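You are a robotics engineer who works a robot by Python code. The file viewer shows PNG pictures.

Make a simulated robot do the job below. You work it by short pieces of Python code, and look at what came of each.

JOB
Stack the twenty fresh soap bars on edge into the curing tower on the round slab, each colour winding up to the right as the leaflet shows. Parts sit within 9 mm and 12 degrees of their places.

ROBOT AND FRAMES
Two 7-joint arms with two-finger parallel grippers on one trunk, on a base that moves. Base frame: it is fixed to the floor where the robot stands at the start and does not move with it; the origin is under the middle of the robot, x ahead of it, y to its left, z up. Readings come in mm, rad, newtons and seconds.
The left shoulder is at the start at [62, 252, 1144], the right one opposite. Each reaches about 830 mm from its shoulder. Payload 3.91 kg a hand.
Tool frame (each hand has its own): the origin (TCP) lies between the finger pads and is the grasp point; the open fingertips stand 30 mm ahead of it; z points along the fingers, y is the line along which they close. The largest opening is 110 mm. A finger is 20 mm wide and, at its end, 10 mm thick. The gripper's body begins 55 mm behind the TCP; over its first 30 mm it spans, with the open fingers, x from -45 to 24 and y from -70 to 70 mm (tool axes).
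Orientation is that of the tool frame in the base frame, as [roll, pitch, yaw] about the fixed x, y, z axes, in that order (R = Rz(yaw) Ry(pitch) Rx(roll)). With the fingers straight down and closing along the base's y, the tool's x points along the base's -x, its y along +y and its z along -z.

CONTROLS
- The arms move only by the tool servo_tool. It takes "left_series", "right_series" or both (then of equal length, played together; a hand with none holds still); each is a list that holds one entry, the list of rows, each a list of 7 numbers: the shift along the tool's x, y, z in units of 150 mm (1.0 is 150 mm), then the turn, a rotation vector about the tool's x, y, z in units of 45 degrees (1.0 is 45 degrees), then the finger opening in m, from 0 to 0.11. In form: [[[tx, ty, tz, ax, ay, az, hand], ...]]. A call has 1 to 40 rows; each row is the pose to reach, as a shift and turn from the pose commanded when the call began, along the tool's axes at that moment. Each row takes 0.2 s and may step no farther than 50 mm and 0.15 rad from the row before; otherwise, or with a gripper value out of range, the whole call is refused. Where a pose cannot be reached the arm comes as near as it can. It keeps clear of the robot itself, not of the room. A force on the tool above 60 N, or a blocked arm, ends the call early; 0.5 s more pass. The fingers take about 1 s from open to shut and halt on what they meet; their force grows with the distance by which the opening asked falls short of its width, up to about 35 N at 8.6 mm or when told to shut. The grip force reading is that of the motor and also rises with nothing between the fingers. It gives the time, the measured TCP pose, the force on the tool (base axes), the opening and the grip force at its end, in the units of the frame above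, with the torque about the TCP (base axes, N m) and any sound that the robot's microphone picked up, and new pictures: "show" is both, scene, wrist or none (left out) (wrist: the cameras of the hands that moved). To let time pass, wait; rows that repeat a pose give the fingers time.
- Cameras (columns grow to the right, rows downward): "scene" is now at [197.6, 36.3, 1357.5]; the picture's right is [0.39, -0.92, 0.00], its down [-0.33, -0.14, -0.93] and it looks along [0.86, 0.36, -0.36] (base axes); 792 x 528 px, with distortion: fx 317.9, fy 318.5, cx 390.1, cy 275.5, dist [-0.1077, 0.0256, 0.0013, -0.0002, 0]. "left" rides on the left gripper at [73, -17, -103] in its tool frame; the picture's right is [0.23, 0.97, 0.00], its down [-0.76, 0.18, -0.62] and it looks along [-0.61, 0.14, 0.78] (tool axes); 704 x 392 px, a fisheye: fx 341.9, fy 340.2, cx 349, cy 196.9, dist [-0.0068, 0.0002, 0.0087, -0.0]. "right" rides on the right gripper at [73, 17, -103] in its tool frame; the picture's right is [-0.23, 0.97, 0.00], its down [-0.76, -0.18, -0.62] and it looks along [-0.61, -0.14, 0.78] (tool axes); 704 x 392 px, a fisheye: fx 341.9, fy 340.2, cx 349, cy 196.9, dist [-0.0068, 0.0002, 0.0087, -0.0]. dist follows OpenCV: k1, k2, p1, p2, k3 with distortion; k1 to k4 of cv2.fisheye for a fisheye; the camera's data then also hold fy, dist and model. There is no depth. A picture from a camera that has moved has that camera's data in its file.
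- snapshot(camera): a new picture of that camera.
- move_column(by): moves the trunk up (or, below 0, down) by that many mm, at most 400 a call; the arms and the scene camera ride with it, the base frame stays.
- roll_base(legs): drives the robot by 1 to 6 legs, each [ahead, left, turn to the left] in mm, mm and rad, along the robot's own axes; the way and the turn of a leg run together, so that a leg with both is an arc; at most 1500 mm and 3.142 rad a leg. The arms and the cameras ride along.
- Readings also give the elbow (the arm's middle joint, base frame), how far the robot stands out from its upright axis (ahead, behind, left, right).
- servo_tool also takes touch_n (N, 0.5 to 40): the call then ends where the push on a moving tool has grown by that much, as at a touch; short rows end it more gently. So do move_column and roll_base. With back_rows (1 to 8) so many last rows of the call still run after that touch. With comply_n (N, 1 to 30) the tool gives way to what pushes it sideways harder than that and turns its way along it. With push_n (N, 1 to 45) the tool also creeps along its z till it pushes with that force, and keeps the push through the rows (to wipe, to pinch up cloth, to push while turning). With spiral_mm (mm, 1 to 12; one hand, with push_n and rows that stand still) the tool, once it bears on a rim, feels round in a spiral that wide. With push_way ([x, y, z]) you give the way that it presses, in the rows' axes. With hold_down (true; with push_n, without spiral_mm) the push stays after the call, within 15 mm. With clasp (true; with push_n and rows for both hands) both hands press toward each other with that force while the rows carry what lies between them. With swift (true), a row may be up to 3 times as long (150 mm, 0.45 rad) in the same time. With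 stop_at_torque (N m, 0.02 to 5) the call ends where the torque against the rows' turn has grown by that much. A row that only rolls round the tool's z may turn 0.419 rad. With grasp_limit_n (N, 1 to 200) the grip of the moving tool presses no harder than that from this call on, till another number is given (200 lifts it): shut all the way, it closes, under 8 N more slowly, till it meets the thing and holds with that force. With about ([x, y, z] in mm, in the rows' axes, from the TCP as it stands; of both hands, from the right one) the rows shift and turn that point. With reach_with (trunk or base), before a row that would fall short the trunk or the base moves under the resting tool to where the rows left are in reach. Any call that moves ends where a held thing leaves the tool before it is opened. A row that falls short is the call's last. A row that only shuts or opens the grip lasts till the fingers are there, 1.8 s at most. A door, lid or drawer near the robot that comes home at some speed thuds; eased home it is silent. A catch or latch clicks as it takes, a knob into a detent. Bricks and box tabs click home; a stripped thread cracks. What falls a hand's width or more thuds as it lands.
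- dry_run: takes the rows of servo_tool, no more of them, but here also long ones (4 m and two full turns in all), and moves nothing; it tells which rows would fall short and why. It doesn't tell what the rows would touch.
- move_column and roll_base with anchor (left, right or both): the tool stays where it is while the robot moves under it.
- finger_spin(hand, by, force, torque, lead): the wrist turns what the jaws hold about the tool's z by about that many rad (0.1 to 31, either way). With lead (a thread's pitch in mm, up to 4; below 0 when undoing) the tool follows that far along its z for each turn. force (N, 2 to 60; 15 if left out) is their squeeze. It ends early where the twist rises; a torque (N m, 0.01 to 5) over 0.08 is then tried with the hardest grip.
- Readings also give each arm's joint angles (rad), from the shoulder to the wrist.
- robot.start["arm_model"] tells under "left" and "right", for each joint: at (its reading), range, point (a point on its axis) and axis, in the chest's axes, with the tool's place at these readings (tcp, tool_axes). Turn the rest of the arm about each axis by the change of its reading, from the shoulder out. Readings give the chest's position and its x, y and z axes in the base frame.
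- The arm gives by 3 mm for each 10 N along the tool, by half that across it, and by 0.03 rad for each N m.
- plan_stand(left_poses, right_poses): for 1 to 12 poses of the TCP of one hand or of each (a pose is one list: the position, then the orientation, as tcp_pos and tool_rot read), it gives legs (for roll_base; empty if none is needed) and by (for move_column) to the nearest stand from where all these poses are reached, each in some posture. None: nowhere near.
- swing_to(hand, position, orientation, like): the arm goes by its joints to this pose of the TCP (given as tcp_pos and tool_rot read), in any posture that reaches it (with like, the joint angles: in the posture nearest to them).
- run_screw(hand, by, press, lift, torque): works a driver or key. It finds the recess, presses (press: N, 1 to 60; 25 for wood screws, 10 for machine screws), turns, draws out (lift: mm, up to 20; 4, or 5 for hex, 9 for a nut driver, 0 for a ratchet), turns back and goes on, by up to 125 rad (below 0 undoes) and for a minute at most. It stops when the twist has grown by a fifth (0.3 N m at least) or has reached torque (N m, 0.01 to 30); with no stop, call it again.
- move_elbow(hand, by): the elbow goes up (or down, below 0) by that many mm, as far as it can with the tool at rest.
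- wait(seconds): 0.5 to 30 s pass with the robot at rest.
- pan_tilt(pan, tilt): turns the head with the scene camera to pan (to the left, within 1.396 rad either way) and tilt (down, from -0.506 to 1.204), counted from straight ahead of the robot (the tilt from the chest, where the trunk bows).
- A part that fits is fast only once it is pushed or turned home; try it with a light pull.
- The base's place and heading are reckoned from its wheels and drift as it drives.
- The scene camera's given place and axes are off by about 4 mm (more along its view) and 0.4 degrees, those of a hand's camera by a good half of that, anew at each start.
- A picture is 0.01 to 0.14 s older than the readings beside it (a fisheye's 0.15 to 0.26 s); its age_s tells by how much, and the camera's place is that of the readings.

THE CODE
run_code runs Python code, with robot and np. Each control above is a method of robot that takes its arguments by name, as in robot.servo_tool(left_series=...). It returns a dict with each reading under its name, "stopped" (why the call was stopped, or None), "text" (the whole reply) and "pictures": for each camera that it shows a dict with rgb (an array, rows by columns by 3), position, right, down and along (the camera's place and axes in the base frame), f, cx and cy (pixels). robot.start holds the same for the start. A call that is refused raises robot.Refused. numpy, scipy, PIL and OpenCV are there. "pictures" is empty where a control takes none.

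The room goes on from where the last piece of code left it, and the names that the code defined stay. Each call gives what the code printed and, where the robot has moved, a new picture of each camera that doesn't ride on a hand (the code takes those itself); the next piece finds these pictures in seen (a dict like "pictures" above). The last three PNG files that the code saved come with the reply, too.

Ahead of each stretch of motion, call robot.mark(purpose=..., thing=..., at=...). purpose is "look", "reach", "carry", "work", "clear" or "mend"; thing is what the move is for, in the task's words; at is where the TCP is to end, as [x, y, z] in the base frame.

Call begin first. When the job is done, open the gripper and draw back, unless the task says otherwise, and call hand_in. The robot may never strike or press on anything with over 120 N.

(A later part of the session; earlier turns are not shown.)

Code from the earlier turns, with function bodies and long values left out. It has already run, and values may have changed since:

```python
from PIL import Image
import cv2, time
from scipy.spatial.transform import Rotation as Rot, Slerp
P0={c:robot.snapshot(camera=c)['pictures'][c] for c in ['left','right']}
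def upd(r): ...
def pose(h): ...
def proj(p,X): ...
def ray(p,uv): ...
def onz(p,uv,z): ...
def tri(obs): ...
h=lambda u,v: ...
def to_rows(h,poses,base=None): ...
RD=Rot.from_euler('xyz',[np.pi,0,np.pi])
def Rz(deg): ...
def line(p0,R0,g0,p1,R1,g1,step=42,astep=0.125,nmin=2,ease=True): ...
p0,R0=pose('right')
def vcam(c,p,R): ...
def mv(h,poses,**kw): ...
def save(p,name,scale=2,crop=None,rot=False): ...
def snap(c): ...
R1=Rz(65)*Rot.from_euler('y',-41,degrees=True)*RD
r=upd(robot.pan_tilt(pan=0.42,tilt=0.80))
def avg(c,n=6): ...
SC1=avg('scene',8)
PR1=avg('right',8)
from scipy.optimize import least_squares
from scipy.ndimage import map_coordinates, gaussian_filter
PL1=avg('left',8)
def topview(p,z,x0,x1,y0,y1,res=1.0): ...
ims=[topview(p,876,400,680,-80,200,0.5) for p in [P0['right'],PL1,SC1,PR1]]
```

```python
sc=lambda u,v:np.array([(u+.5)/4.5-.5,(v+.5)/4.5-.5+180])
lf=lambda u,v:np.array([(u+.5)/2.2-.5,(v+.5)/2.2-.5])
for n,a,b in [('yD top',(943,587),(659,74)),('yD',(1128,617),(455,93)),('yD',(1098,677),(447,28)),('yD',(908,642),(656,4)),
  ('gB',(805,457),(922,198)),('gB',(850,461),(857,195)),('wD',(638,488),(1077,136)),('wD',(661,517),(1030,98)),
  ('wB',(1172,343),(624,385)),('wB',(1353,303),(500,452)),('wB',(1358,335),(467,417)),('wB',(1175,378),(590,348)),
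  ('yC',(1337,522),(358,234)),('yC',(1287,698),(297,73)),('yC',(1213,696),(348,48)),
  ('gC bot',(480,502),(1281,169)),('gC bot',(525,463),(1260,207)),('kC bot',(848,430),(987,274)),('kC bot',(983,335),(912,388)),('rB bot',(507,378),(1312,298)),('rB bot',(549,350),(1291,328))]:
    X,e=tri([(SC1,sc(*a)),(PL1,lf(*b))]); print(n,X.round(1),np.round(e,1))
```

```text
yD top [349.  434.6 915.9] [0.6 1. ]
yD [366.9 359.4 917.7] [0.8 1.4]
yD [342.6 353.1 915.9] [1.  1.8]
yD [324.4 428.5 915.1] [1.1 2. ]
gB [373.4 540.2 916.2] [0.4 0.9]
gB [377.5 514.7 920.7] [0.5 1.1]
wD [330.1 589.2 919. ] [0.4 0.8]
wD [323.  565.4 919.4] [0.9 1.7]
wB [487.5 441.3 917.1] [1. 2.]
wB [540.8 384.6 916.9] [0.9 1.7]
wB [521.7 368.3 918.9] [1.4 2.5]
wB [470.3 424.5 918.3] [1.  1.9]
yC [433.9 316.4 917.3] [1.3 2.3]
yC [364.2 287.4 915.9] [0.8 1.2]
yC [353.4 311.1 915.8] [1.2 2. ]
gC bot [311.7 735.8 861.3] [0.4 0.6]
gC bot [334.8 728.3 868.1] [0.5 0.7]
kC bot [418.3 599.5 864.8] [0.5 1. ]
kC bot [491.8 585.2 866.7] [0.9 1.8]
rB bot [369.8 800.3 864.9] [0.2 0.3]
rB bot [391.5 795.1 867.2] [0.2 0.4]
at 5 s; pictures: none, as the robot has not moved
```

```python
tops={'r1':[(1338,155),(1420,75),(1460,82),(1380,165)],
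'y1':[(1087,140),(1230,83),(1242,100),(1103,157)],
'k1':[(920,218),(978,128),(1018,128),(965,222)],
'g1':[(797,205),(850,126),(893,124),(840,205)],
'w1':[(612,160),(645,140),(742,166),(710,188)],
'y2':[(478,175),(500,125),(535,122),(513,172)],
'r2':[(372,250),(420,226),(487,265),(440,292)],
'k2':[(592,345),(652,238),(698,235),(640,345)],
'k3':[(770,325),(920,238),(940,255),(790,350)],
'w2':[(1172,343),(1353,303),(1358,335),(1175,378)],
'w3':[(1028,478),(1227,440),(1228,480),(1025,522)],
'y3':[(1270,522),(1337,522),(1287,698),(1213,696)],
'y4':[(943,587),(1128,617),(1098,677),(908,642)],
'g2':[(805,457),(850,461),(730,613),(680,606)],
'w4':[(441,606),(638,488),(661,517),(462,641)],
'g3':[(320,368),(372,336),(460,382),(408,418)],
'k4':[(108,425),(230,310),(272,308),(155,422)],
'r3':[(-55,725),(85,567),(133,563),(-5,725)],
'g4':[(218,610),(292,580),(283,700),(203,733)]}
B={}
for n,t in tops.items():
    X=onz(SC1,[sc(*a) for a in t],917)[:,:2]; c=X.mean(0)
    e1=(X[1]-X[0]+X[2]-X[3])/2; e2=(X[3]-X[0]+X[2]-X[1])/2
    e=e1 if np.linalg.norm(e1)>np.linalg.norm(e2) else e2
    B[n]=np.array([c[0],c[1],np.arctan2(e[1],e[0])%np.pi]); print(n,c.round(),round(np.degrees(B[n][2])),np.linalg.norm(e1).round(),np.linalg.norm(e2).round())
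print(onz(SC1,[sc(521,681),sc(460,703)],917))
rr=lambda u,v:np.array([703-((u+.5)/2-.5),391-((v+.5)/2-.5)])
print(onz(PR1,[rr(218,513),rr(236,507),rr(280,509),rr(250,514)],917))
save(PR1,'r',7,crop=(450,90,630,200),rot=True)
```

```text
r1 [673. 449.] 3 79.0 24.0
y1 [625. 562.] 154 78.0 20.0
k1 [549. 625.] 26 78.0 24.0
g1 [529. 695.] 28 70.0 24.0
w1 [493. 787.] 93 20.0 77.0
y2 [464. 898.] 46 51.0 20.0
r2 [387. 841.] 86 23.0 70.0
k2 [418. 706.] 35 80.0 24.0
k3 [458. 605.] 169 77.0 23.0
w2 [508. 407.] 133 77.0 22.0
w3 [420. 406.] 130 78.0 23.0
y3 [396. 314.] 23 26.0 78.0
y4 [347. 393.] 104 76.0 25.0
g2 [340. 520.] 14 22.0 77.0
w4 [291. 590.] 165 78.0 25.0
g3 [326. 770.] 89 24.0 76.0
k4 [290. 872.] 28 77.0 22.0
r3 [177. 745.] 34 75.0 19.0
g4 [209. 662.] 60 25.0 67.0
[[249.04505704 548.12688377 917.        ]
 [232.57410188 560.79511103 917.        ]]
[[170.78390391 605.68018221 917.        ]
 [196.37592494 608.17901344 917.        ]
 [257.32647006 529.07075405 917.        ]
 [217.81484375 549.5215016  917.        ]]
at 5 s; pictures: r.png
```

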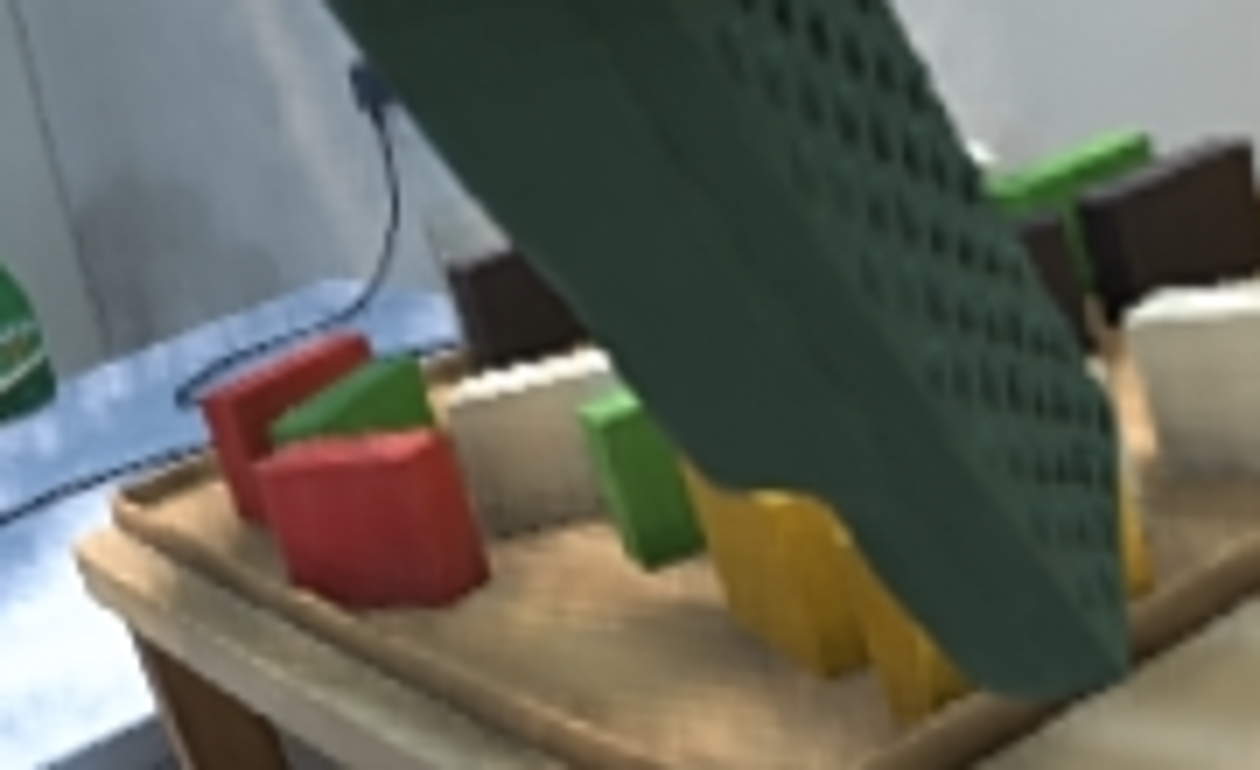

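```python
r7=lambda u,v:np.array([629-((u+.5)/7-.5),199-((v+.5)/7-.5)])
print(onz(PR1,[r7(292,585),r7(362,610),r7(440,607),r7(490,580)],865).round())
print(onz(PR1,[r7(258,466),r7(300,438),r7(440,428),r7(405,460)],917).round())
src='''
SG=np.array([[a,b,c] for a in(-1,1) for b in(-1,1) for c in(0,1)],float)
EDG=[(i,j) for i in range(8) for j in range(i+1,8) if (SG[i]!=SG[j]).sum()==1]
def bar_pts(b,z0,dims,loc):
    c,s=np.cos(b[2]),np.sin(b[2]); l=loc*np.array([dims[0]/2,dims[1]/2,dims[2]])
    return np.c_[b[0]+c*l[:,0]-s*l[:,1],b[1]+s*l[:,0]+c*l[:,1],z0+l[:,2]]
def hits(o,X,b,z0,dims,grow=0.):
    c,s=np.cos(b[2]),np.sin(b[2]); M=np.array([[c,s,0],[-s,c,0],[0,0,1]]); ce=np.array([b[0],b[1],z0+dims[2]/2])
    ol=M@(o-ce); D=(X-o)@M.T; hh=np.array(dims)/2+grow
    with np.errstate(all='ignore'):
        t1=(-hh-ol)/D; t2=(hh-ol)/D
    tn=np.minimum(t1,t2).max(1); tf=np.maximum(t1,t2).min(1)
    return (tn<tf)&(tn<0.995)&(tf>0)
def corr(p,k):
    q=dict(p); Rm=np.array([p['right'],p['down'],p['along']])
    u,_,vt=np.linalg.svd(Rm); Rm=u@vt
    q['position']=p['position']+k[3:6]@Rm
    R2=Rot.from_rotvec(k[:3]).as_matrix().T@Rm
    q['right'],q['down'],q['along']=R2; return q
def prep(p):
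    if 'g' not in p: p['g']=np.stack([gaussian_filter(p['rgb'][...,i].astype(float),0.6) for i in range(3)],-1)
    return p['g']
def search(p,uv,nrm,w,mask=None,thr=5):
    g=prep(p); ts=np.arange(-w-.5,w+.51,0.25)
    tg=np.c_[-nrm[:,1],nrm[:,0]]; pr=0
    for o in(-1,0,1):
        Pp=uv[:,None,:]+ts[None,:,None]*nrm[:,None,:]+o*tg[:,None,:]
        pr=pr+np.stack([map_coordinates(g[...,i],[Pp[...,1],Pp[...,0]],order=1,mode='nearest') for i in range(3)],-1)/3
    G=np.linalg.norm(pr[:,4:]-pr[:,:-4],axis=-1); tt=ts[2:-2]
    i=(G*np.exp(-.5*(tt/(w*1.0))**2)).argmax(1); n=np.arange(len(uv))
    for _ in range(4):
        i=np.clip(i,1,len(tt)-2); i=i+(G[n,i+1]>G[n,i]).astype(int)*(G[n,i+1]>=G[n,i-1])-(G[n,i-1]>G[n,i]).astype(int)*(G[n,i-1]>G[n,i+1])
    ok=(i>0)&(i<len(tt)-1); i=np.clip(i,1,len(tt)-2)
    a,b,c=G[n,i-1],G[n,i],G[n,i+1]; t=tt[i]+0.25*np.clip(0.5*(a-c)/np.minimum(a-2*b+c,-1e-6),-1,1)
    H,W=g.shape[:2]; ok&=(b>thr)&(uv[:,0]>3)&(uv[:,0]<W-4)&(uv[:,1]>3)&(uv[:,1]<H-4)
    if mask is not None:
        ok&=~mask[np.clip(uv[:,1].round().astype(int),0,H-1),np.clip(uv[:,0].round().astype(int),0,W-1)]
    return uv+t[:,None]*nrm,ok,b
def bar_samples(q,b,z0,dims,others,n=(9,3,6)):
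    o=q['position']; c,s=np.cos(b[2]),np.sin(b[2]); M=np.array([[c,s,0],[-s,c,0],[0,0,1]])
    ol=M@(o-np.array([b[0],b[1],z0])); locs=[];dirs=[]
    def vis(ax,sg):
        if ax==2: return ol[2]>dims[2] if sg==1 else ol[2]<0
        return ol[ax]*sg>dims[ax]/2
    for i,j in EDG:
        ax=int(np.argmax(SG[i]!=SG[j])); oth=[a for a in range(3) if a!=ax]
        if not any(vis(a,SG[i][a]) for a in oth): continue
        for t in np.linspace(0,1,n[ax]+2)[1:-1]: locs.append(SG[i]+(SG[j]-SG[i])*t); dirs.append(SG[j]-SG[i])
    locs=np.array(locs);dirs=np.array(dirs); X=bar_pts(b,z0,dims,locs); ok=(X-o)@q['along']>20
    for ob,oz in others: ok&=~hits(o,X,ob,oz,dims,1.5 if abs(oz-z0)<20 else -0.5)
    return locs[ok],dirs[ok]
def meas_bar(q,b,z0,dims,others,w,mask):
    locs,dirs=bar_samples(q,b,z0,dims,others)
    if len(locs)==0: return None
    uv=proj(q,bar_pts(b,z0,dims,locs)); t=proj(q,bar_pts(b,z0,dims,locs+dirs*.01))-uv
    t/=np.linalg.norm(t,axis=1)[:,None]; nr=np.c_[-t[:,1],t[:,0]]
    m,ok,st=search(q,uv,nr,w,mask)
    if ok.sum()<3: return None
    return locs[ok],m[ok],nr[ok],np.minimum(st[ok]/25,1)**.5
def slab_pts(sl,loc):
    # sl: cx,cy,z,yaw(green),radius,L,W,Rslab ; loc: k,a(tangential -1..1),b(radial -1..1); k<0: rim at angle a
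    k,a,b=loc.T; an=sl[3]+k*2*np.pi/5; r=sl[4]+b*sl[6]/2; t=a*sl[5]/2
    x=np.where(k<0,sl[7]*np.cos(a),r*np.cos(an)-t*np.sin(an)); y=np.where(k<0,sl[7]*np.sin(a),r*np.sin(an)+t*np.cos(an))
    return np.c_[sl[0]+x,sl[1]+y,np.full(len(k),sl[2])]
def meas_slab(q,sl,others,dims,w,mask):
    L=[];D=[]
    for k in range(5):
        for sg in(-1,1):
            for t in np.linspace(-.85,.85,9): L.append([k,t,sg]);D.append([0,1,0])
            for t in np.linspace(-.5,.5,3): L.append([k,sg,t]);D.append([0,0,1])
    L=np.array(L,float);D=np.array(D,float); X=slab_pts(sl,L); uv=proj(q,X); t=proj(q,slab_pts(sl,L+D*.01))-uv
    t/=np.linalg.norm(t,axis=1)[:,None]; nr=np.c_[-t[:,1],t[:,0]]
    m,ok,st=search(q,uv,nr,w,mask); ok&=(X-q['position'])@q['along']>20
    for ob,oz in others: ok&=~hits(q['position'],X,ob,oz,dims,3)
    if ok.sum()<3: return None
    return L[ok],m[ok],nr[ok],np.minimum(st[ok]/25,1)**.5
def polymask(shape,polys,grow=3):
    m=np.zeros(shape[:2],np.uint8)
    for P in polys: cv2.fillPoly(m,[np.round(np.array(P)).astype(np.int32)],1)
    return cv2.dilate(m,np.ones((2*grow+1,2*grow+1),np.uint8))>0
def draw(q,bars,dims,scale=2,sl=None,crop=None,labels=True):
    im=cv2.resize(q['rgb'],None,fx=scale,fy=scale,interpolation=cv2.INTER_CUBIC)
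    f=lambda uv:((uv+.5)*scale-.5)
    for n,(b,z0) in bars.items():
        oth=[v for k,v in bars.items() if k!=n]
        locs,_=bar_samples(q,b,z0,dims,oth,n=(22,7,14))
        if len(locs)==0: continue
        for u in f(proj(q,bar_pts(b,z0,dims,locs))):
            if np.abs(u).max()<5000: cv2.circle(im,tuple(np.round(u*16).astype(int)),14,(255,0,255),-1,cv2.LINE_AA,4)
        u=f(proj(q,[b[0],b[1],z0+dims[2]]))[0]
        if labels and np.abs(u).max()<5000: cv2.putText(im,n,(int(u[0])-10,int(u[1])+5),0,0.5,(0,255,255),1,cv2.LINE_AA)
    if sl is not None:
        L=np.array([[k,t,s] for k in range(5) for s in(-1,1) for t in np.linspace(-1,1,15)]+[[k,s,t] for k in range(5) for s in(-1,1) for t in np.linspace(-1,1,6)]+[[-1,a,0] for a in np.linspace(0,6.28,80)])
        for u in f(proj(q,slab_pts(sl,L))):
            if np.abs(u).max()<5000: cv2.circle(im,tuple(np.round(u*16).astype(int)),12,(0,255,255),-1,cv2.LINE_AA,4)
    if crop: im=im[int(crop[1]*scale):int(crop[3]*scale),int(crop[0]*scale):int(crop[2]*scale)]
    return im
'''
exec(src)
B['r4']=np.array([215,555,np.radians(120)])
DIM=np.array([78,26,52.]); ZT=865.
SL=np.array([536,55,876,np.radians(204.5),79,85,31,125.])
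allb=lambda:{n:(b,ZT) for n,b in B.items()}
Image.fromarray(draw(SC1,allb(),DIM,3,SL,(0,180,560,400))).save('a.png')
Image.fromarray(draw(PL1,allb(),DIM,2,SL)).save('b.png')
Image.fromarray(draw(PR1,allb(),DIM,3,SL,(220,0,660,220))).rotate(180).save('c.png')
```

```text
[[170. 608. 865.]
 [200. 551. 865.]
 [230. 527. 865.]
 [250. 539. 865.]]
[[177. 580. 917.]
 [193. 603. 917.]
 [249. 554. 917.]
 [236. 525. 917.]]
at 5 s; pictures: a.png, b.png, c.png
```

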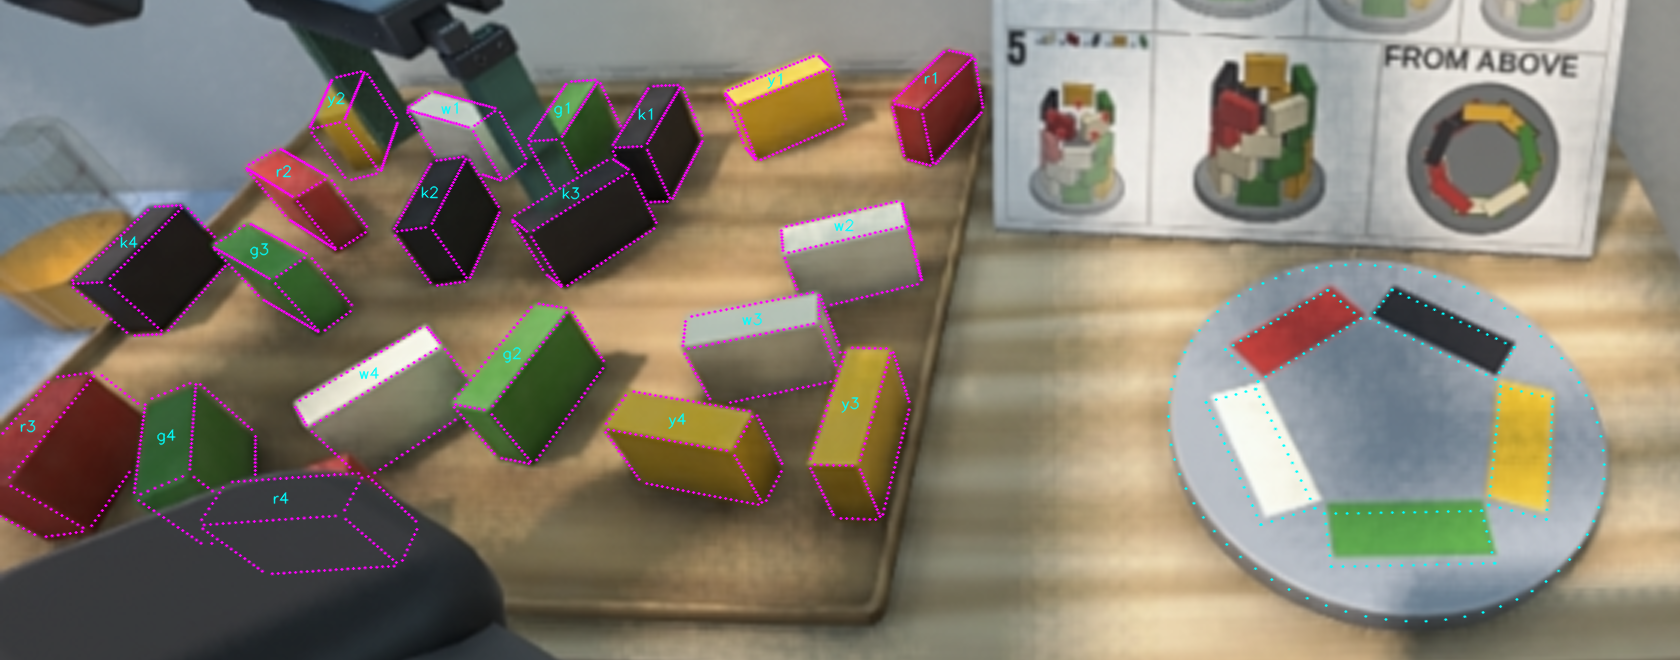

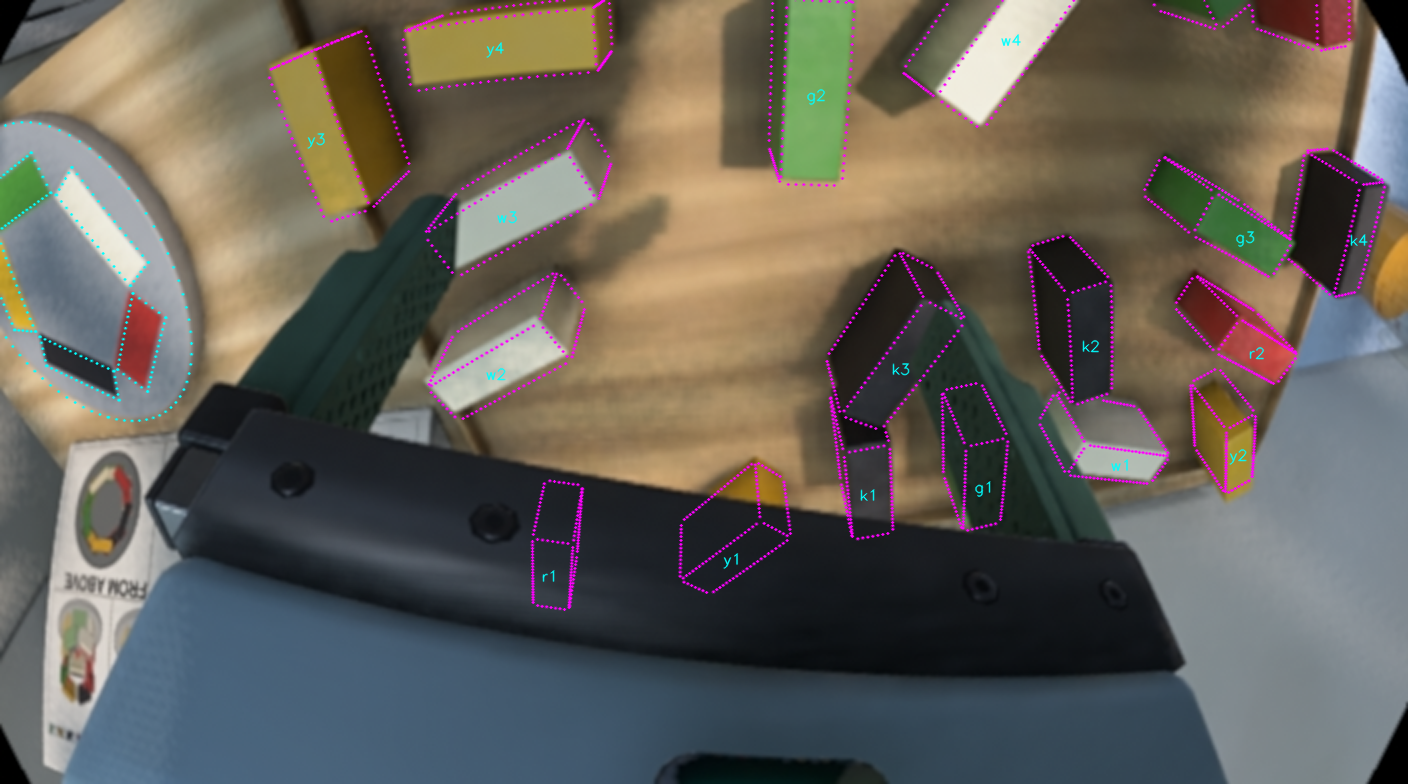

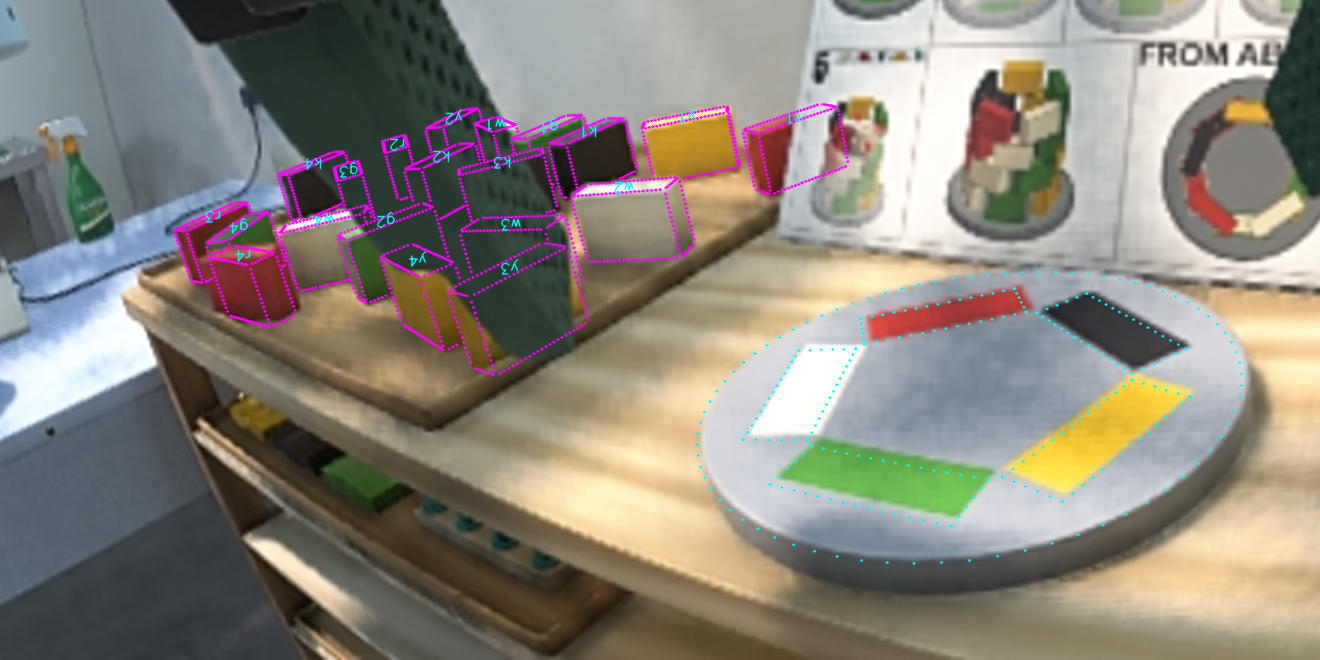

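```python
H2=lambda L:[(u/2,v/2) for u,v in L]
M_SC1=polymask((528,792),[H2([(0,0),(200,100),(260,230),(335,350),(345,400),(385,490),(360,505),(300,410),(240,400),(280,450),(255,462),(190,380),(130,310),(90,380),(0,370)]),H2([(0,742),(170,675),(240,678),(330,735),(340,780),(830,1056),(0,1056)])],2)
LBODY=H2([(0,784),(145,495),(215,385),(300,410),(700,495),(1130,543),(1185,660),(1225,784)])
CORN=[H2([(0,0),(45,0),(0,90)]),H2([(1408,0),(1350,0),(1408,100)])]
M_L=polymask((392,704),[H2([(240,385),(340,255),(370,248),(430,196),(460,198),(458,275),(372,432)]),H2([(910,365),(940,300),(965,305),(1012,375),(1032,385),(1115,540),(970,530)]),LBODY]+CORN,4)
M_R=polymask((392,704),[H2([(280,545),(350,398),(375,385),(425,312),(445,308),(478,370),(410,555)]),H2([(938,205),(975,200),(1030,255),(1060,260),(1150,410),(1030,455),(940,280)]),H2([(160,784),(195,690),(245,548),(650,520),(1150,430),(1145,410),(1190,412),(1225,465),(1235,575),(1345,784)])]+CORN,4)
M_R1=M_R|polymask((392,704),[[(703-u/2,391-v/2) for u,v in [(640,270),(605,505),(1015,540),(1030,250)]]],2)
SL[0]+=3; B['r4']=np.array([212,566,np.radians(128)]); B['y2']=np.array([476,908,np.radians(52)])
K={'scene':np.zeros(6),'left':np.zeros(6),'right':np.zeros(6)}
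PRI={'scene':np.array([.005]*3+[2.5,2.5,4]),'left':np.array([.003]*3+[1.5,1.5,2.5]),'right':np.array([.003]*3+[1.5,1.5,2.5])}
# a view: cam, picture, mask, names of bars on the tray in it, placed bars (dict), own pose correction
V=[dict(c='scene',p=SC1,m=M_SC1,bars=list(B),k=np.zeros(6)),dict(c='left',p=PL1,m=M_L,bars=list(B),k=np.zeros(6)),
   dict(c='right',p=P0['right'],m=M_R,bars=list(B),k=np.zeros(6)),dict(c='right',p=PR1,m=M_R1,bars=list(B),k=np.zeros(6))]
src2='''
VP=np.array([.0012]*3+[.5]*3)
def cam(v): return corr(v['p'],K[v['c']]+v['k'])
def BA(V,ws=(3,2,1.5),verbose=True):
    global DIM,ZT,SL
    from scipy.sparse import lil_matrix
    names=list(B); cams=list(K)
    for w in ws:
        obs=[]
        for vi,v in enumerate(V):
            prep(v['p']); q=cam(v); ext=v.get('extra',[])
            for n in v['bars']:
                m=meas_bar(q,B[n],ZT,DIM,[(B[k],ZT) for k in v['bars'] if k!=n]+ext,w,v['m'])
                if m is not None: obs.append((vi,n,m))
            if not v.get('noslab'):
                m=meas_slab(q,SL,[(B[k],ZT) for k in v['bars']]+ext,DIM,w+.5,v['m'])
                if m is not None: obs.append((vi,None,m))
        x0=np.concatenate([K[c] for c in cams]+[v['k'] for v in V]+[DIM,[ZT],SL[:7]]+[B[n] for n in names])
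        i1=18;i2=i1+6*len(V);i3=i2+4;i4=i3+7
        def res(x,split=False):
            qs=[corr(v['p'],x[6*cams.index(v['c']):][:6]+x[i1+6*i:][:6]) for i,v in enumerate(V)]
            out=[]
            for vi,n,(L,m,nr,wt) in obs:
                X=slab_pts(np.r_[x[i3:i4],SL[7]],L) if n is None else bar_pts(x[i4+3*names.index(n):][:3],x[i2+3],x[i2:i2+3],L)
                out.append(((proj(qs[vi],X)-m)*nr).sum(1)*(1 if split else wt/0.6))
            if split: return out
            r=np.concatenate(out); r=np.sign(r)*np.sqrt(np.log1p(r*r))
            return np.concatenate([r,x[:18]/np.concatenate([PRI[c] for c in cams]),x[i1:i2]/np.tile(VP,len(V)),(x[i4:]-x0[i4:])/np.tile([8,8,.15],len(names))])
        s=least_squares(res,x0,x_scale='jac',max_nfev=12); x=s.x
        for i,c in enumerate(cams): K[c]=x[6*i:6*i+6].copy()
        for i,v in enumerate(V): v['k']=x[i1+6*i:][:6].copy()
        DIM=x[i2:i2+3].copy(); ZT=x[i2+3]; SL[:7]=x[i3:i4]
        for i,n in enumerate(names): B[n]=x[i4+3*i:][:3].copy()
    if verbose:
        o=res(x,True)
        print('median px',[round(float(np.median(np.abs(np.concatenate([r for r,ob in zip(o,obs) if ob[0]==vi]+[[0]])))),2) for vi in range(len(V))])
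        sd=np.sqrt(np.diag(np.linalg.pinv(s.jac.T@s.jac,rcond=1e-14)))
        for c in cams: print(c,np.degrees(K[c][:3]).round(2),K[c][3:].round(1))
        print('DIM',DIM.round(2),'ZT',round(ZT,1),'SL',SL.round(2),np.degrees(SL[3]).round(2),'sd',sd[i2:i4].round(2))
'''
exec(src2)
t=time.time(); BA(V,(4,3,2,1.5)); print(time.time()-t)
for n in B: print(n,B[n][:2].round(1),np.degrees(B[n][2]).round(1))
Image.fromarray(draw(cam(V[0]),allb(),DIM,3,SL,(0,180,560,400))).save('a.png')
Image.fromarray(draw(cam(V[1]),allb(),DIM,2,SL)).save('b.png')
Image.fromarray(draw(cam(V[2]),allb(),DIM,3,SL,(260,0,704,250))).save('c.png')
```

```text
median px [0.15, 0.17, 0.14, 0.22]
scene [-0.22 -0.08  0.17] [ 1.  -1.2 -1.1]
left [-0.19 -0.09 -0.15] [ 0.3  0.5 -2. ]
right [-0.19  0.04 -0.02] [ 1.3 -0.7  0.6]
DIM [77.75 25.5  53.87] ZT 865.2 SL [536.07  53.92 880.01   3.57  76.75  84.47  32.27 125.  ] 204.26 sd [0.21 0.1  0.19 1.07 0.71 0.87 1.02 0.   0.2  0.31 0.15]
62.04451131820679
r1 [670.4 447.6] 1.5
y1 [622.5 559.8] 152.0
k1 [546.  624.3] 25.9
g1 [523.1 691.5] 28.0
w1 [490.4 783.8] 93.5
y2 [473.6 906. ] 48.3
r2 [384.7 838.1] 84.1
k2 [417.5 706.6] 34.7
k3 [457.4 604.1] 170.6
w2 [505.2 404. ] 132.7
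w3 [418.7 405.3] 127.4
y3 [393.6 312.8] 22.8
y4 [345.4 393. ] 103.5
g2 [337.9 518.7] 12.9
w4 [289.8 589.6] 162.8
g3 [324.5 769.9] 86.9
k4 [289.9 876.1] 26.8
r3 [175. 744.] 39.1
g4 [206.1 658.5] 59.2
r4 [211.1 562.5] 140.0
at 5 s; pictures: a.png, b.png, c.png
```

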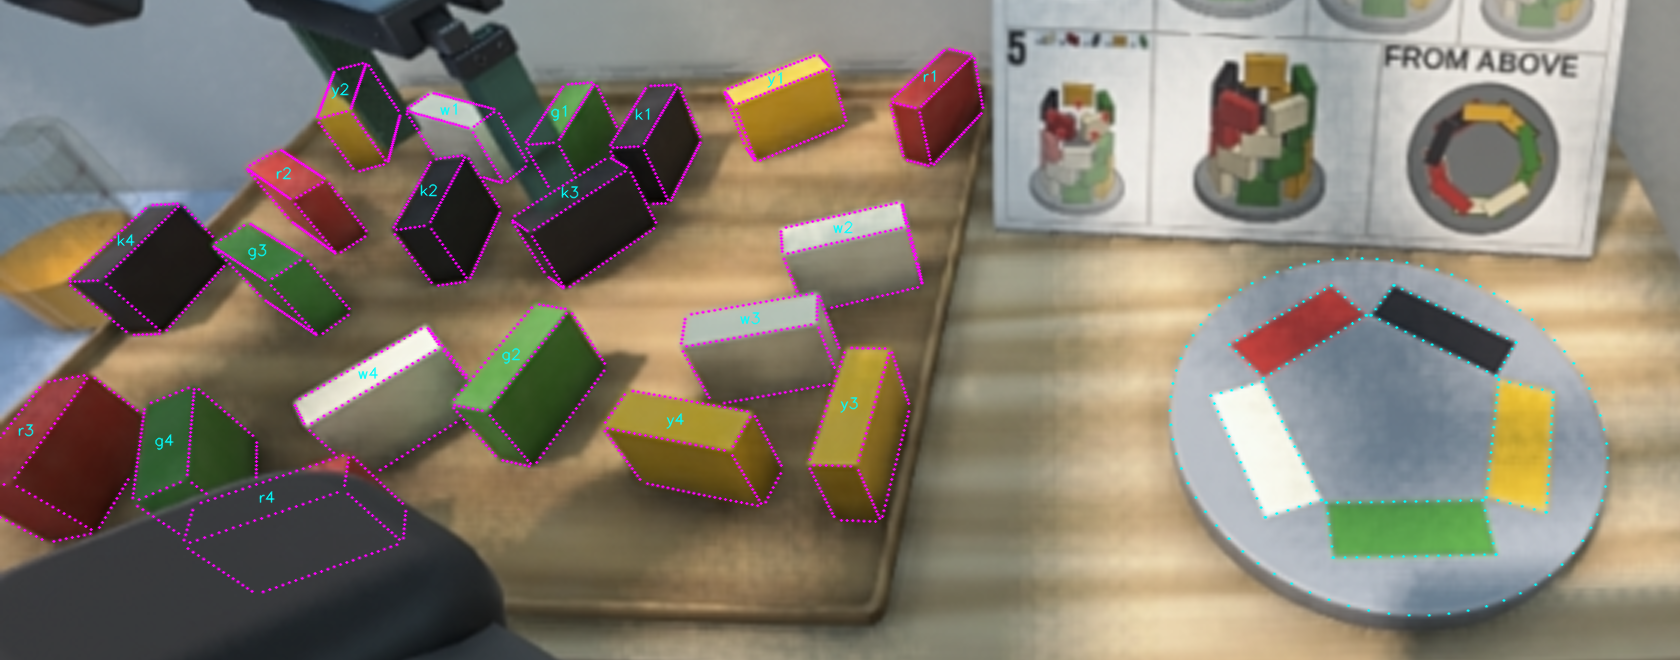

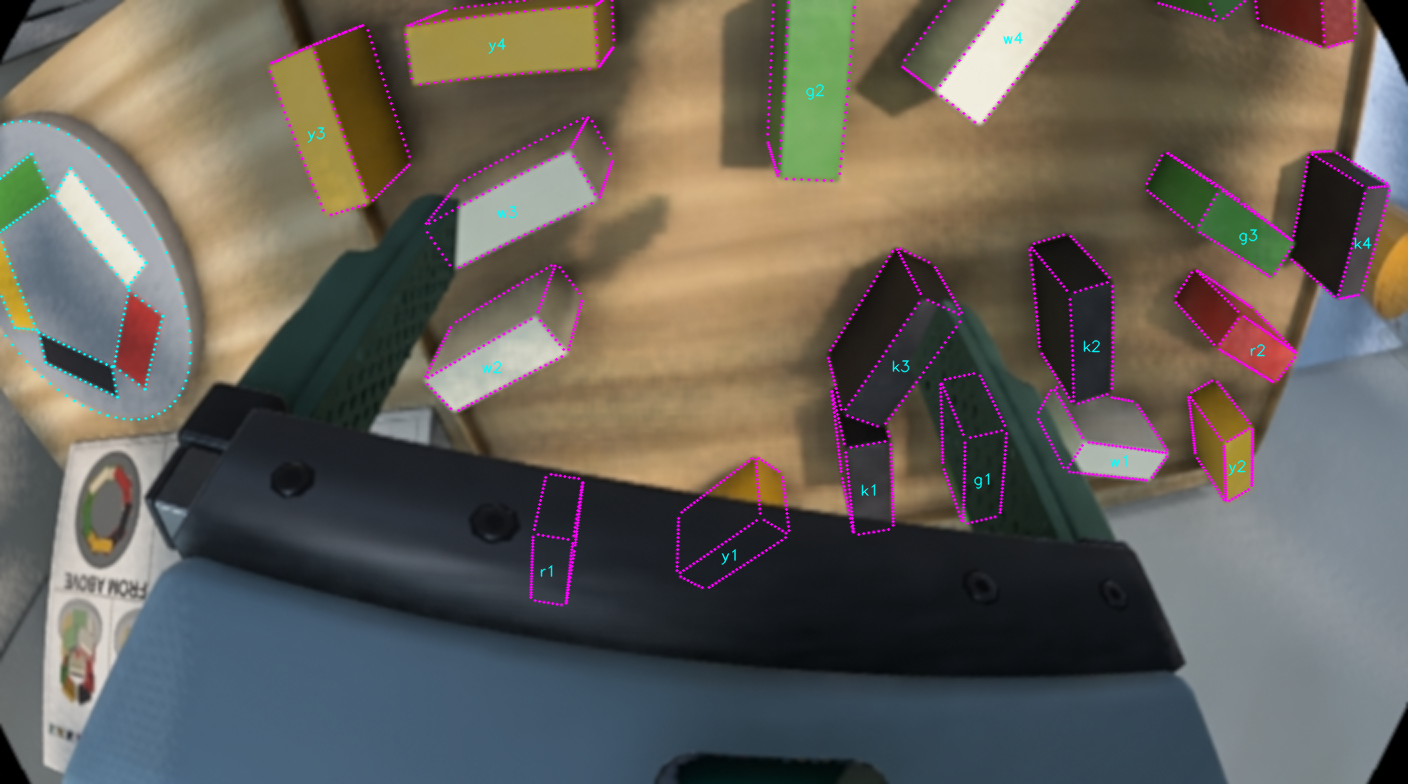

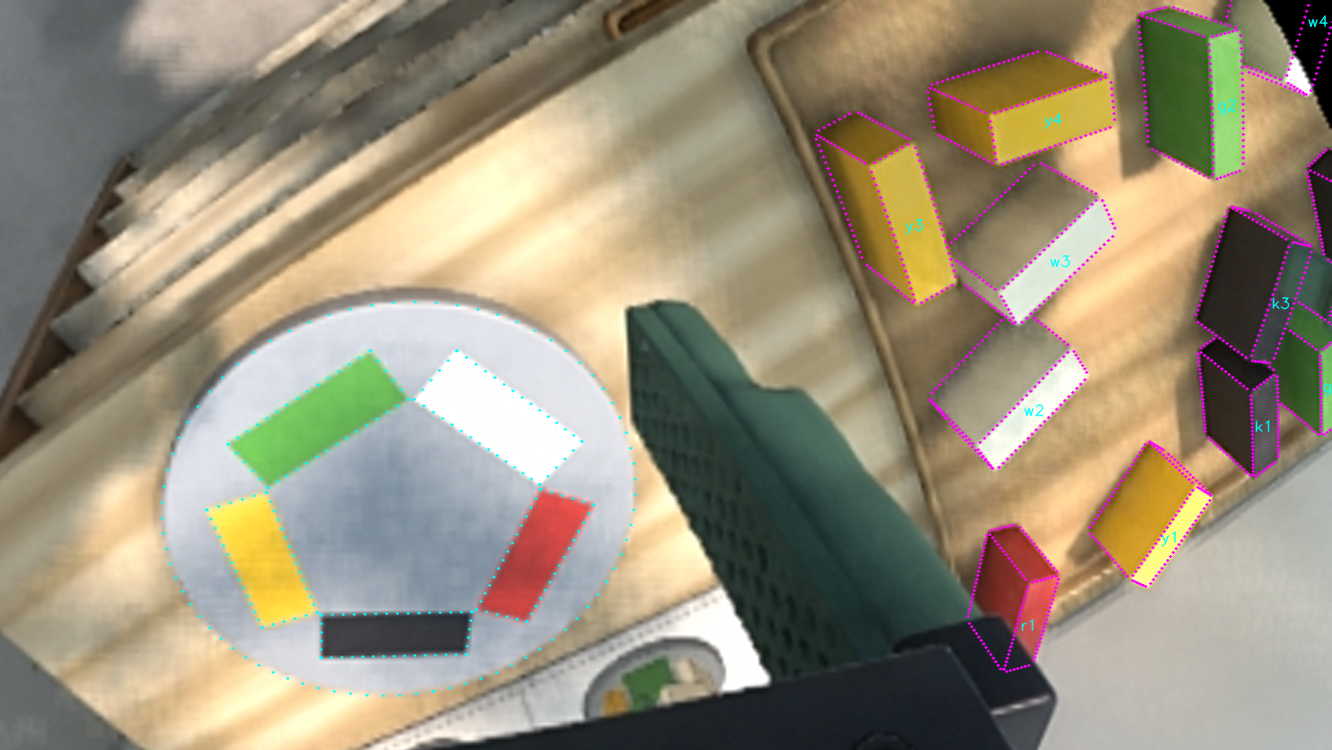

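```python
qS=cam(V[0]); qR=cam(V[3]); qL=cam(V[1])
l1=lambda u,v:np.array([(u+.5)/6.5-.5+325,(v+.5)/6.5-.5+100])
l2=lambda u,v:np.array([409-((u+.5)/6.5-.5),284-((v+.5)/6.5-.5)])
BL,e=tri([(qS,l1(42,1016)),(qR,l2(57,935))]);print(BL,e)
BR,e=tri([(qS,l1(1338,1072)),(qR,l2(1383,1052))]);print(BR,e)
ex=(BR-BL);Wd=np.linalg.norm(ex);ex/=Wd
def topc(Bp,uv):
    d=ray(qS,uv)[0]; t=((Bp-qS['position'])@ex)/(d@ex); return qS['position']+t*d
print(Wd,np.degrees(np.arctan2(ex[1],ex[0])))
TR=topc(BR,l1(1464,79)); print(TR)
print(tri([(qS,l1(900,285)),(qR,l2(862,194))]),tri([(qS,l1(630,637)),(qR,l2(595,556))]))
ey=TR-BR;Hh=np.linalg.norm(ey);ey/=Hh; print(Hh,ey)
def leaf(q,u0,u1,v0,v1,res):
    us=np.arange(u0,u1,res); vs=np.arange(v1,v0,-res); U,Vv=np.meshgrid(us,vs)
    uv=proj(q,BL+U.reshape(-1,1)*ex+Vv.reshape(-1,1)*ey).astype(np.float32)
    return cv2.remap(q['rgb'],uv[:,0].reshape(U.shape),uv[:,1].reshape(U.shape),cv2.INTER_CUBIC)
Image.fromarray(np.vstack([leaf(qS,80,Wd,0,130,0.2),leaf(qR,80,Wd,0,130,0.2)])).save('a.png')
```

```text
[592.05113522 353.00082231 863.59191366] [0.0781983198650499, 0.07651559799757898]
[736.50215976 -44.09618113 865.24071824] [0.19288624896582107, 0.2553985053951992]
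422.55750754986127 -70.01025255379842
[ 876.16300957    7.79114934 1126.1270634 ]
(array([ 791.46326258,  147.82617004, 1067.98221388]), [0.49412363951268023, 0.4712521515268737]) (array([715.45153424, 200.24312043, 974.70306106]), [0.03399555893636912, 0.035066407945033115])
300.43157811033393 [0.46486741 0.17270931 0.86837192]
at 5 s; pictures: a.png
```

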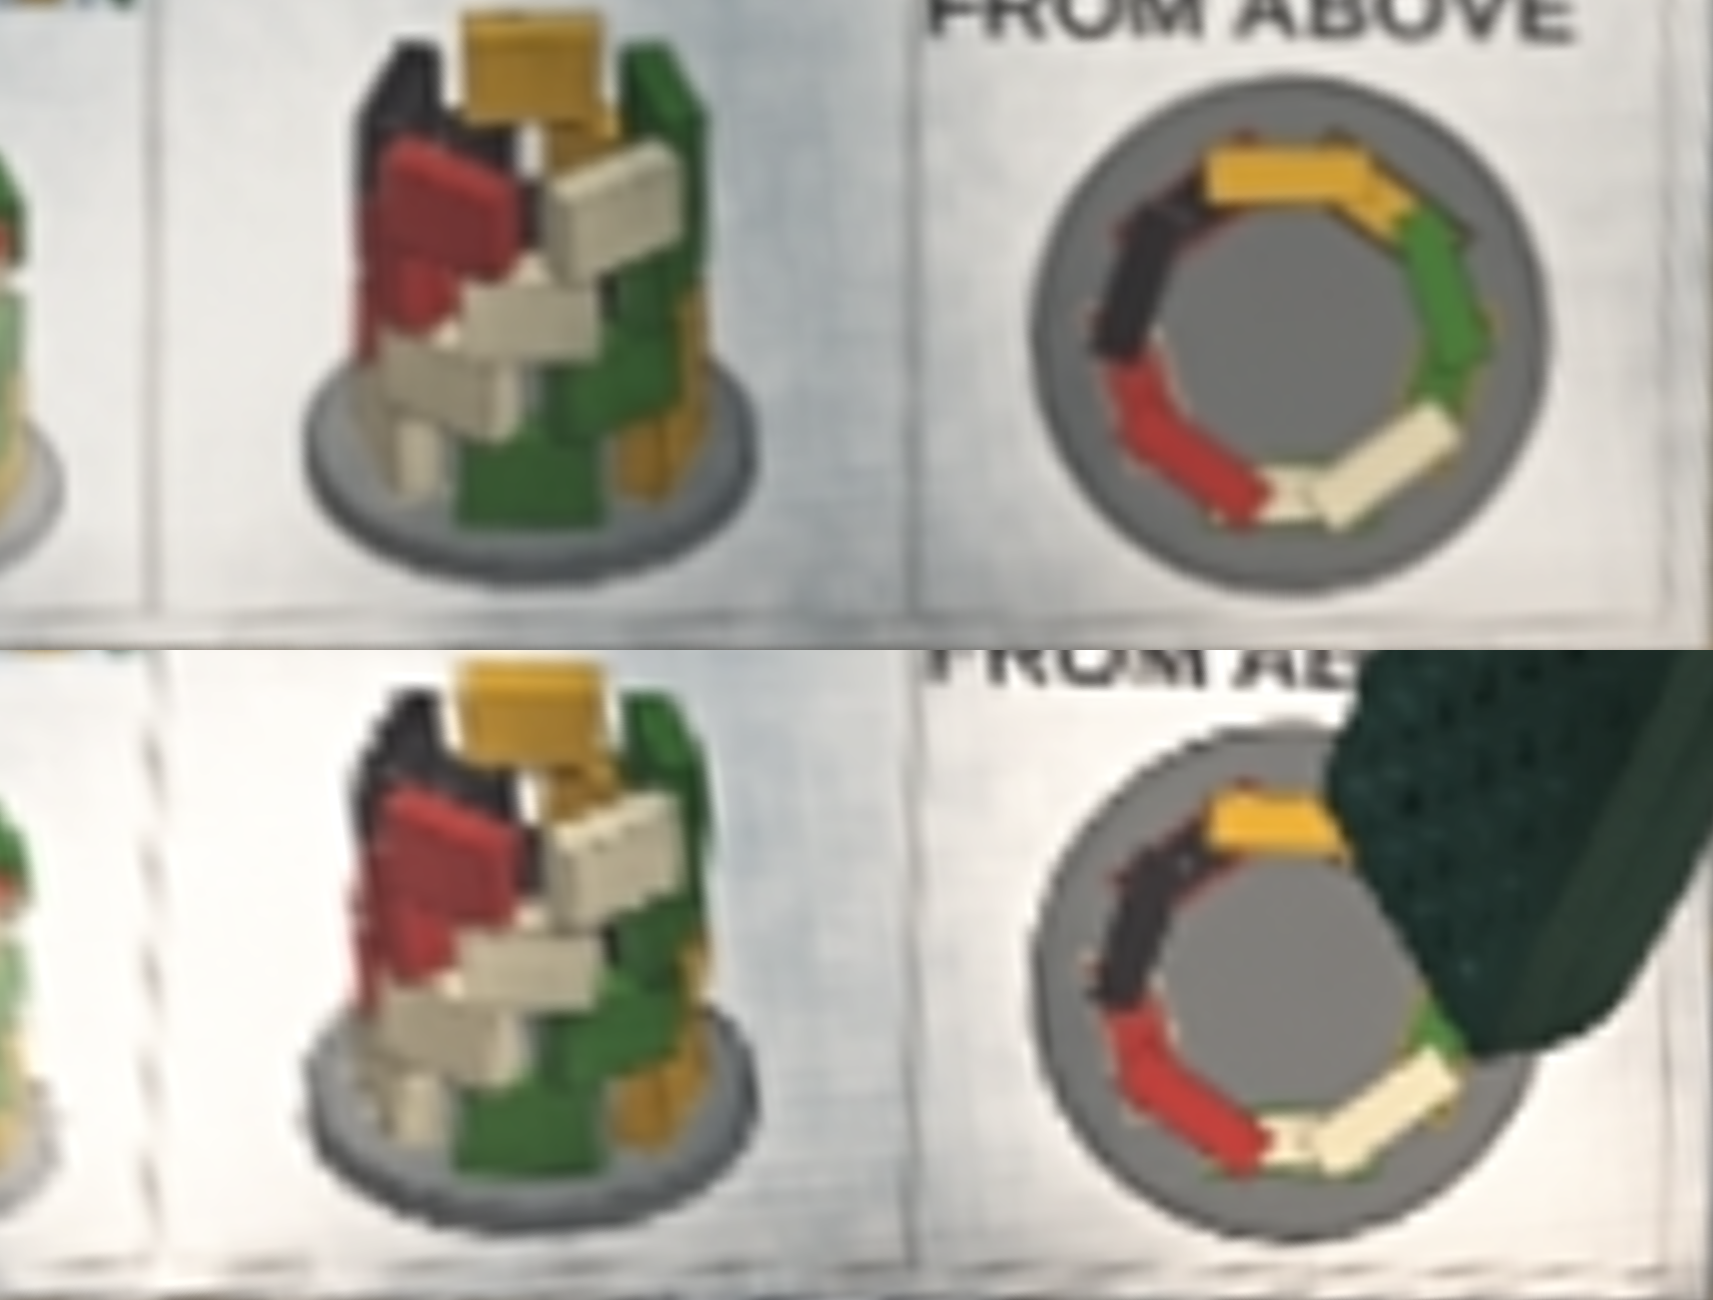

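```python
s2=lambda u,v:np.array([(u+.5)/2-.5,(v+.5)/2-.5])
E=onz(qS,[s2(1248,792),s2(800,800),s2(420,797),s2(1083,465)],860); print(E.round())
r2=lambda u,v:np.array([703-((u+.5)/2-.5),391-((v+.5)/2-.5)])
print(onz(qR,[r2(170,540),r2(1097,440),r2(1100,780)],860).round())
def TP(x,y,z,yaw): return [float(x),float(y),float(z),*map(float,(Rz(yaw)*RD).as_euler('xyz'))]
def slot(layer,col):
    k='gykrw'.index(col); an=SL[3]+k*2*np.pi/5+layer*np.pi/5
    return np.array([SL[0]+SL[4]*np.cos(an),SL[1]+SL[4]*np.sin(an),(an+np.pi/2)%np.pi])
for l in range(4): print([(c,slot(l,c)[:2].round().tolist(),round(np.degrees(slot(l,c)[2]))) for c in 'gykrw'])
wr=lambda a:(a+90)%180-90
poses=[TP(*B[n][:2],915,wr(np.degrees(B[n][2]))) for n in ['y2','k4','r1','r4','r3','w1','y1']]+[TP(*slot(l,c)[:2],930+54*l+30,wr(np.degrees(slot(l,c)[2]))) for l,c in [(0,'y'),(0,'k'),(3,'g'),(3,'y'),(3,'w')]]
r=robot.plan_stand(left_poses=poses); print(r)
```

```text
[[ 503. -222.  860.]
 [ 365.   98.  860.]
 [ 244.  361.  860.]
 [ 870.  -57.  860.]]
[[  49.  791.  860.]
 [ 990.  -12.  860.]
 [ 541. -212.  860.]]
[('g', [466.0, 22.0], 114), ('y', [544.0, -22.0], 6), ('k', [611.0, 38.0], 78), ('r', [574.0, 121.0], 150), ('w', [484.0, 111.0], 42)]
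[('g', [498.0, -13.0], 150), ('y', [588.0, -3.0], 42), ('k', [606.0, 85.0], 114), ('r', [528.0, 130.0], 6), ('w', [461.0, 70.0], 78)]
[('g', [544.0, -22.0], 6), ('y', [611.0, 38.0], 78), ('k', [574.0, 121.0], 150), ('r', [484.0, 111.0], 42), ('w', [466.0, 22.0], 114)]
[('g', [588.0, -3.0], 42), ('y', [606.0, 85.0], 114), ('k', [528.0, 130.0], 6), ('r', [461.0, 70.0], 78), ('w', [498.0, -13.0], 150)]
{'stopped': None, 'text': 'legs: None\nby: None', 'legs': None, 'by': None, 'pictures': {}}
at 5 s; pictures: scene
```

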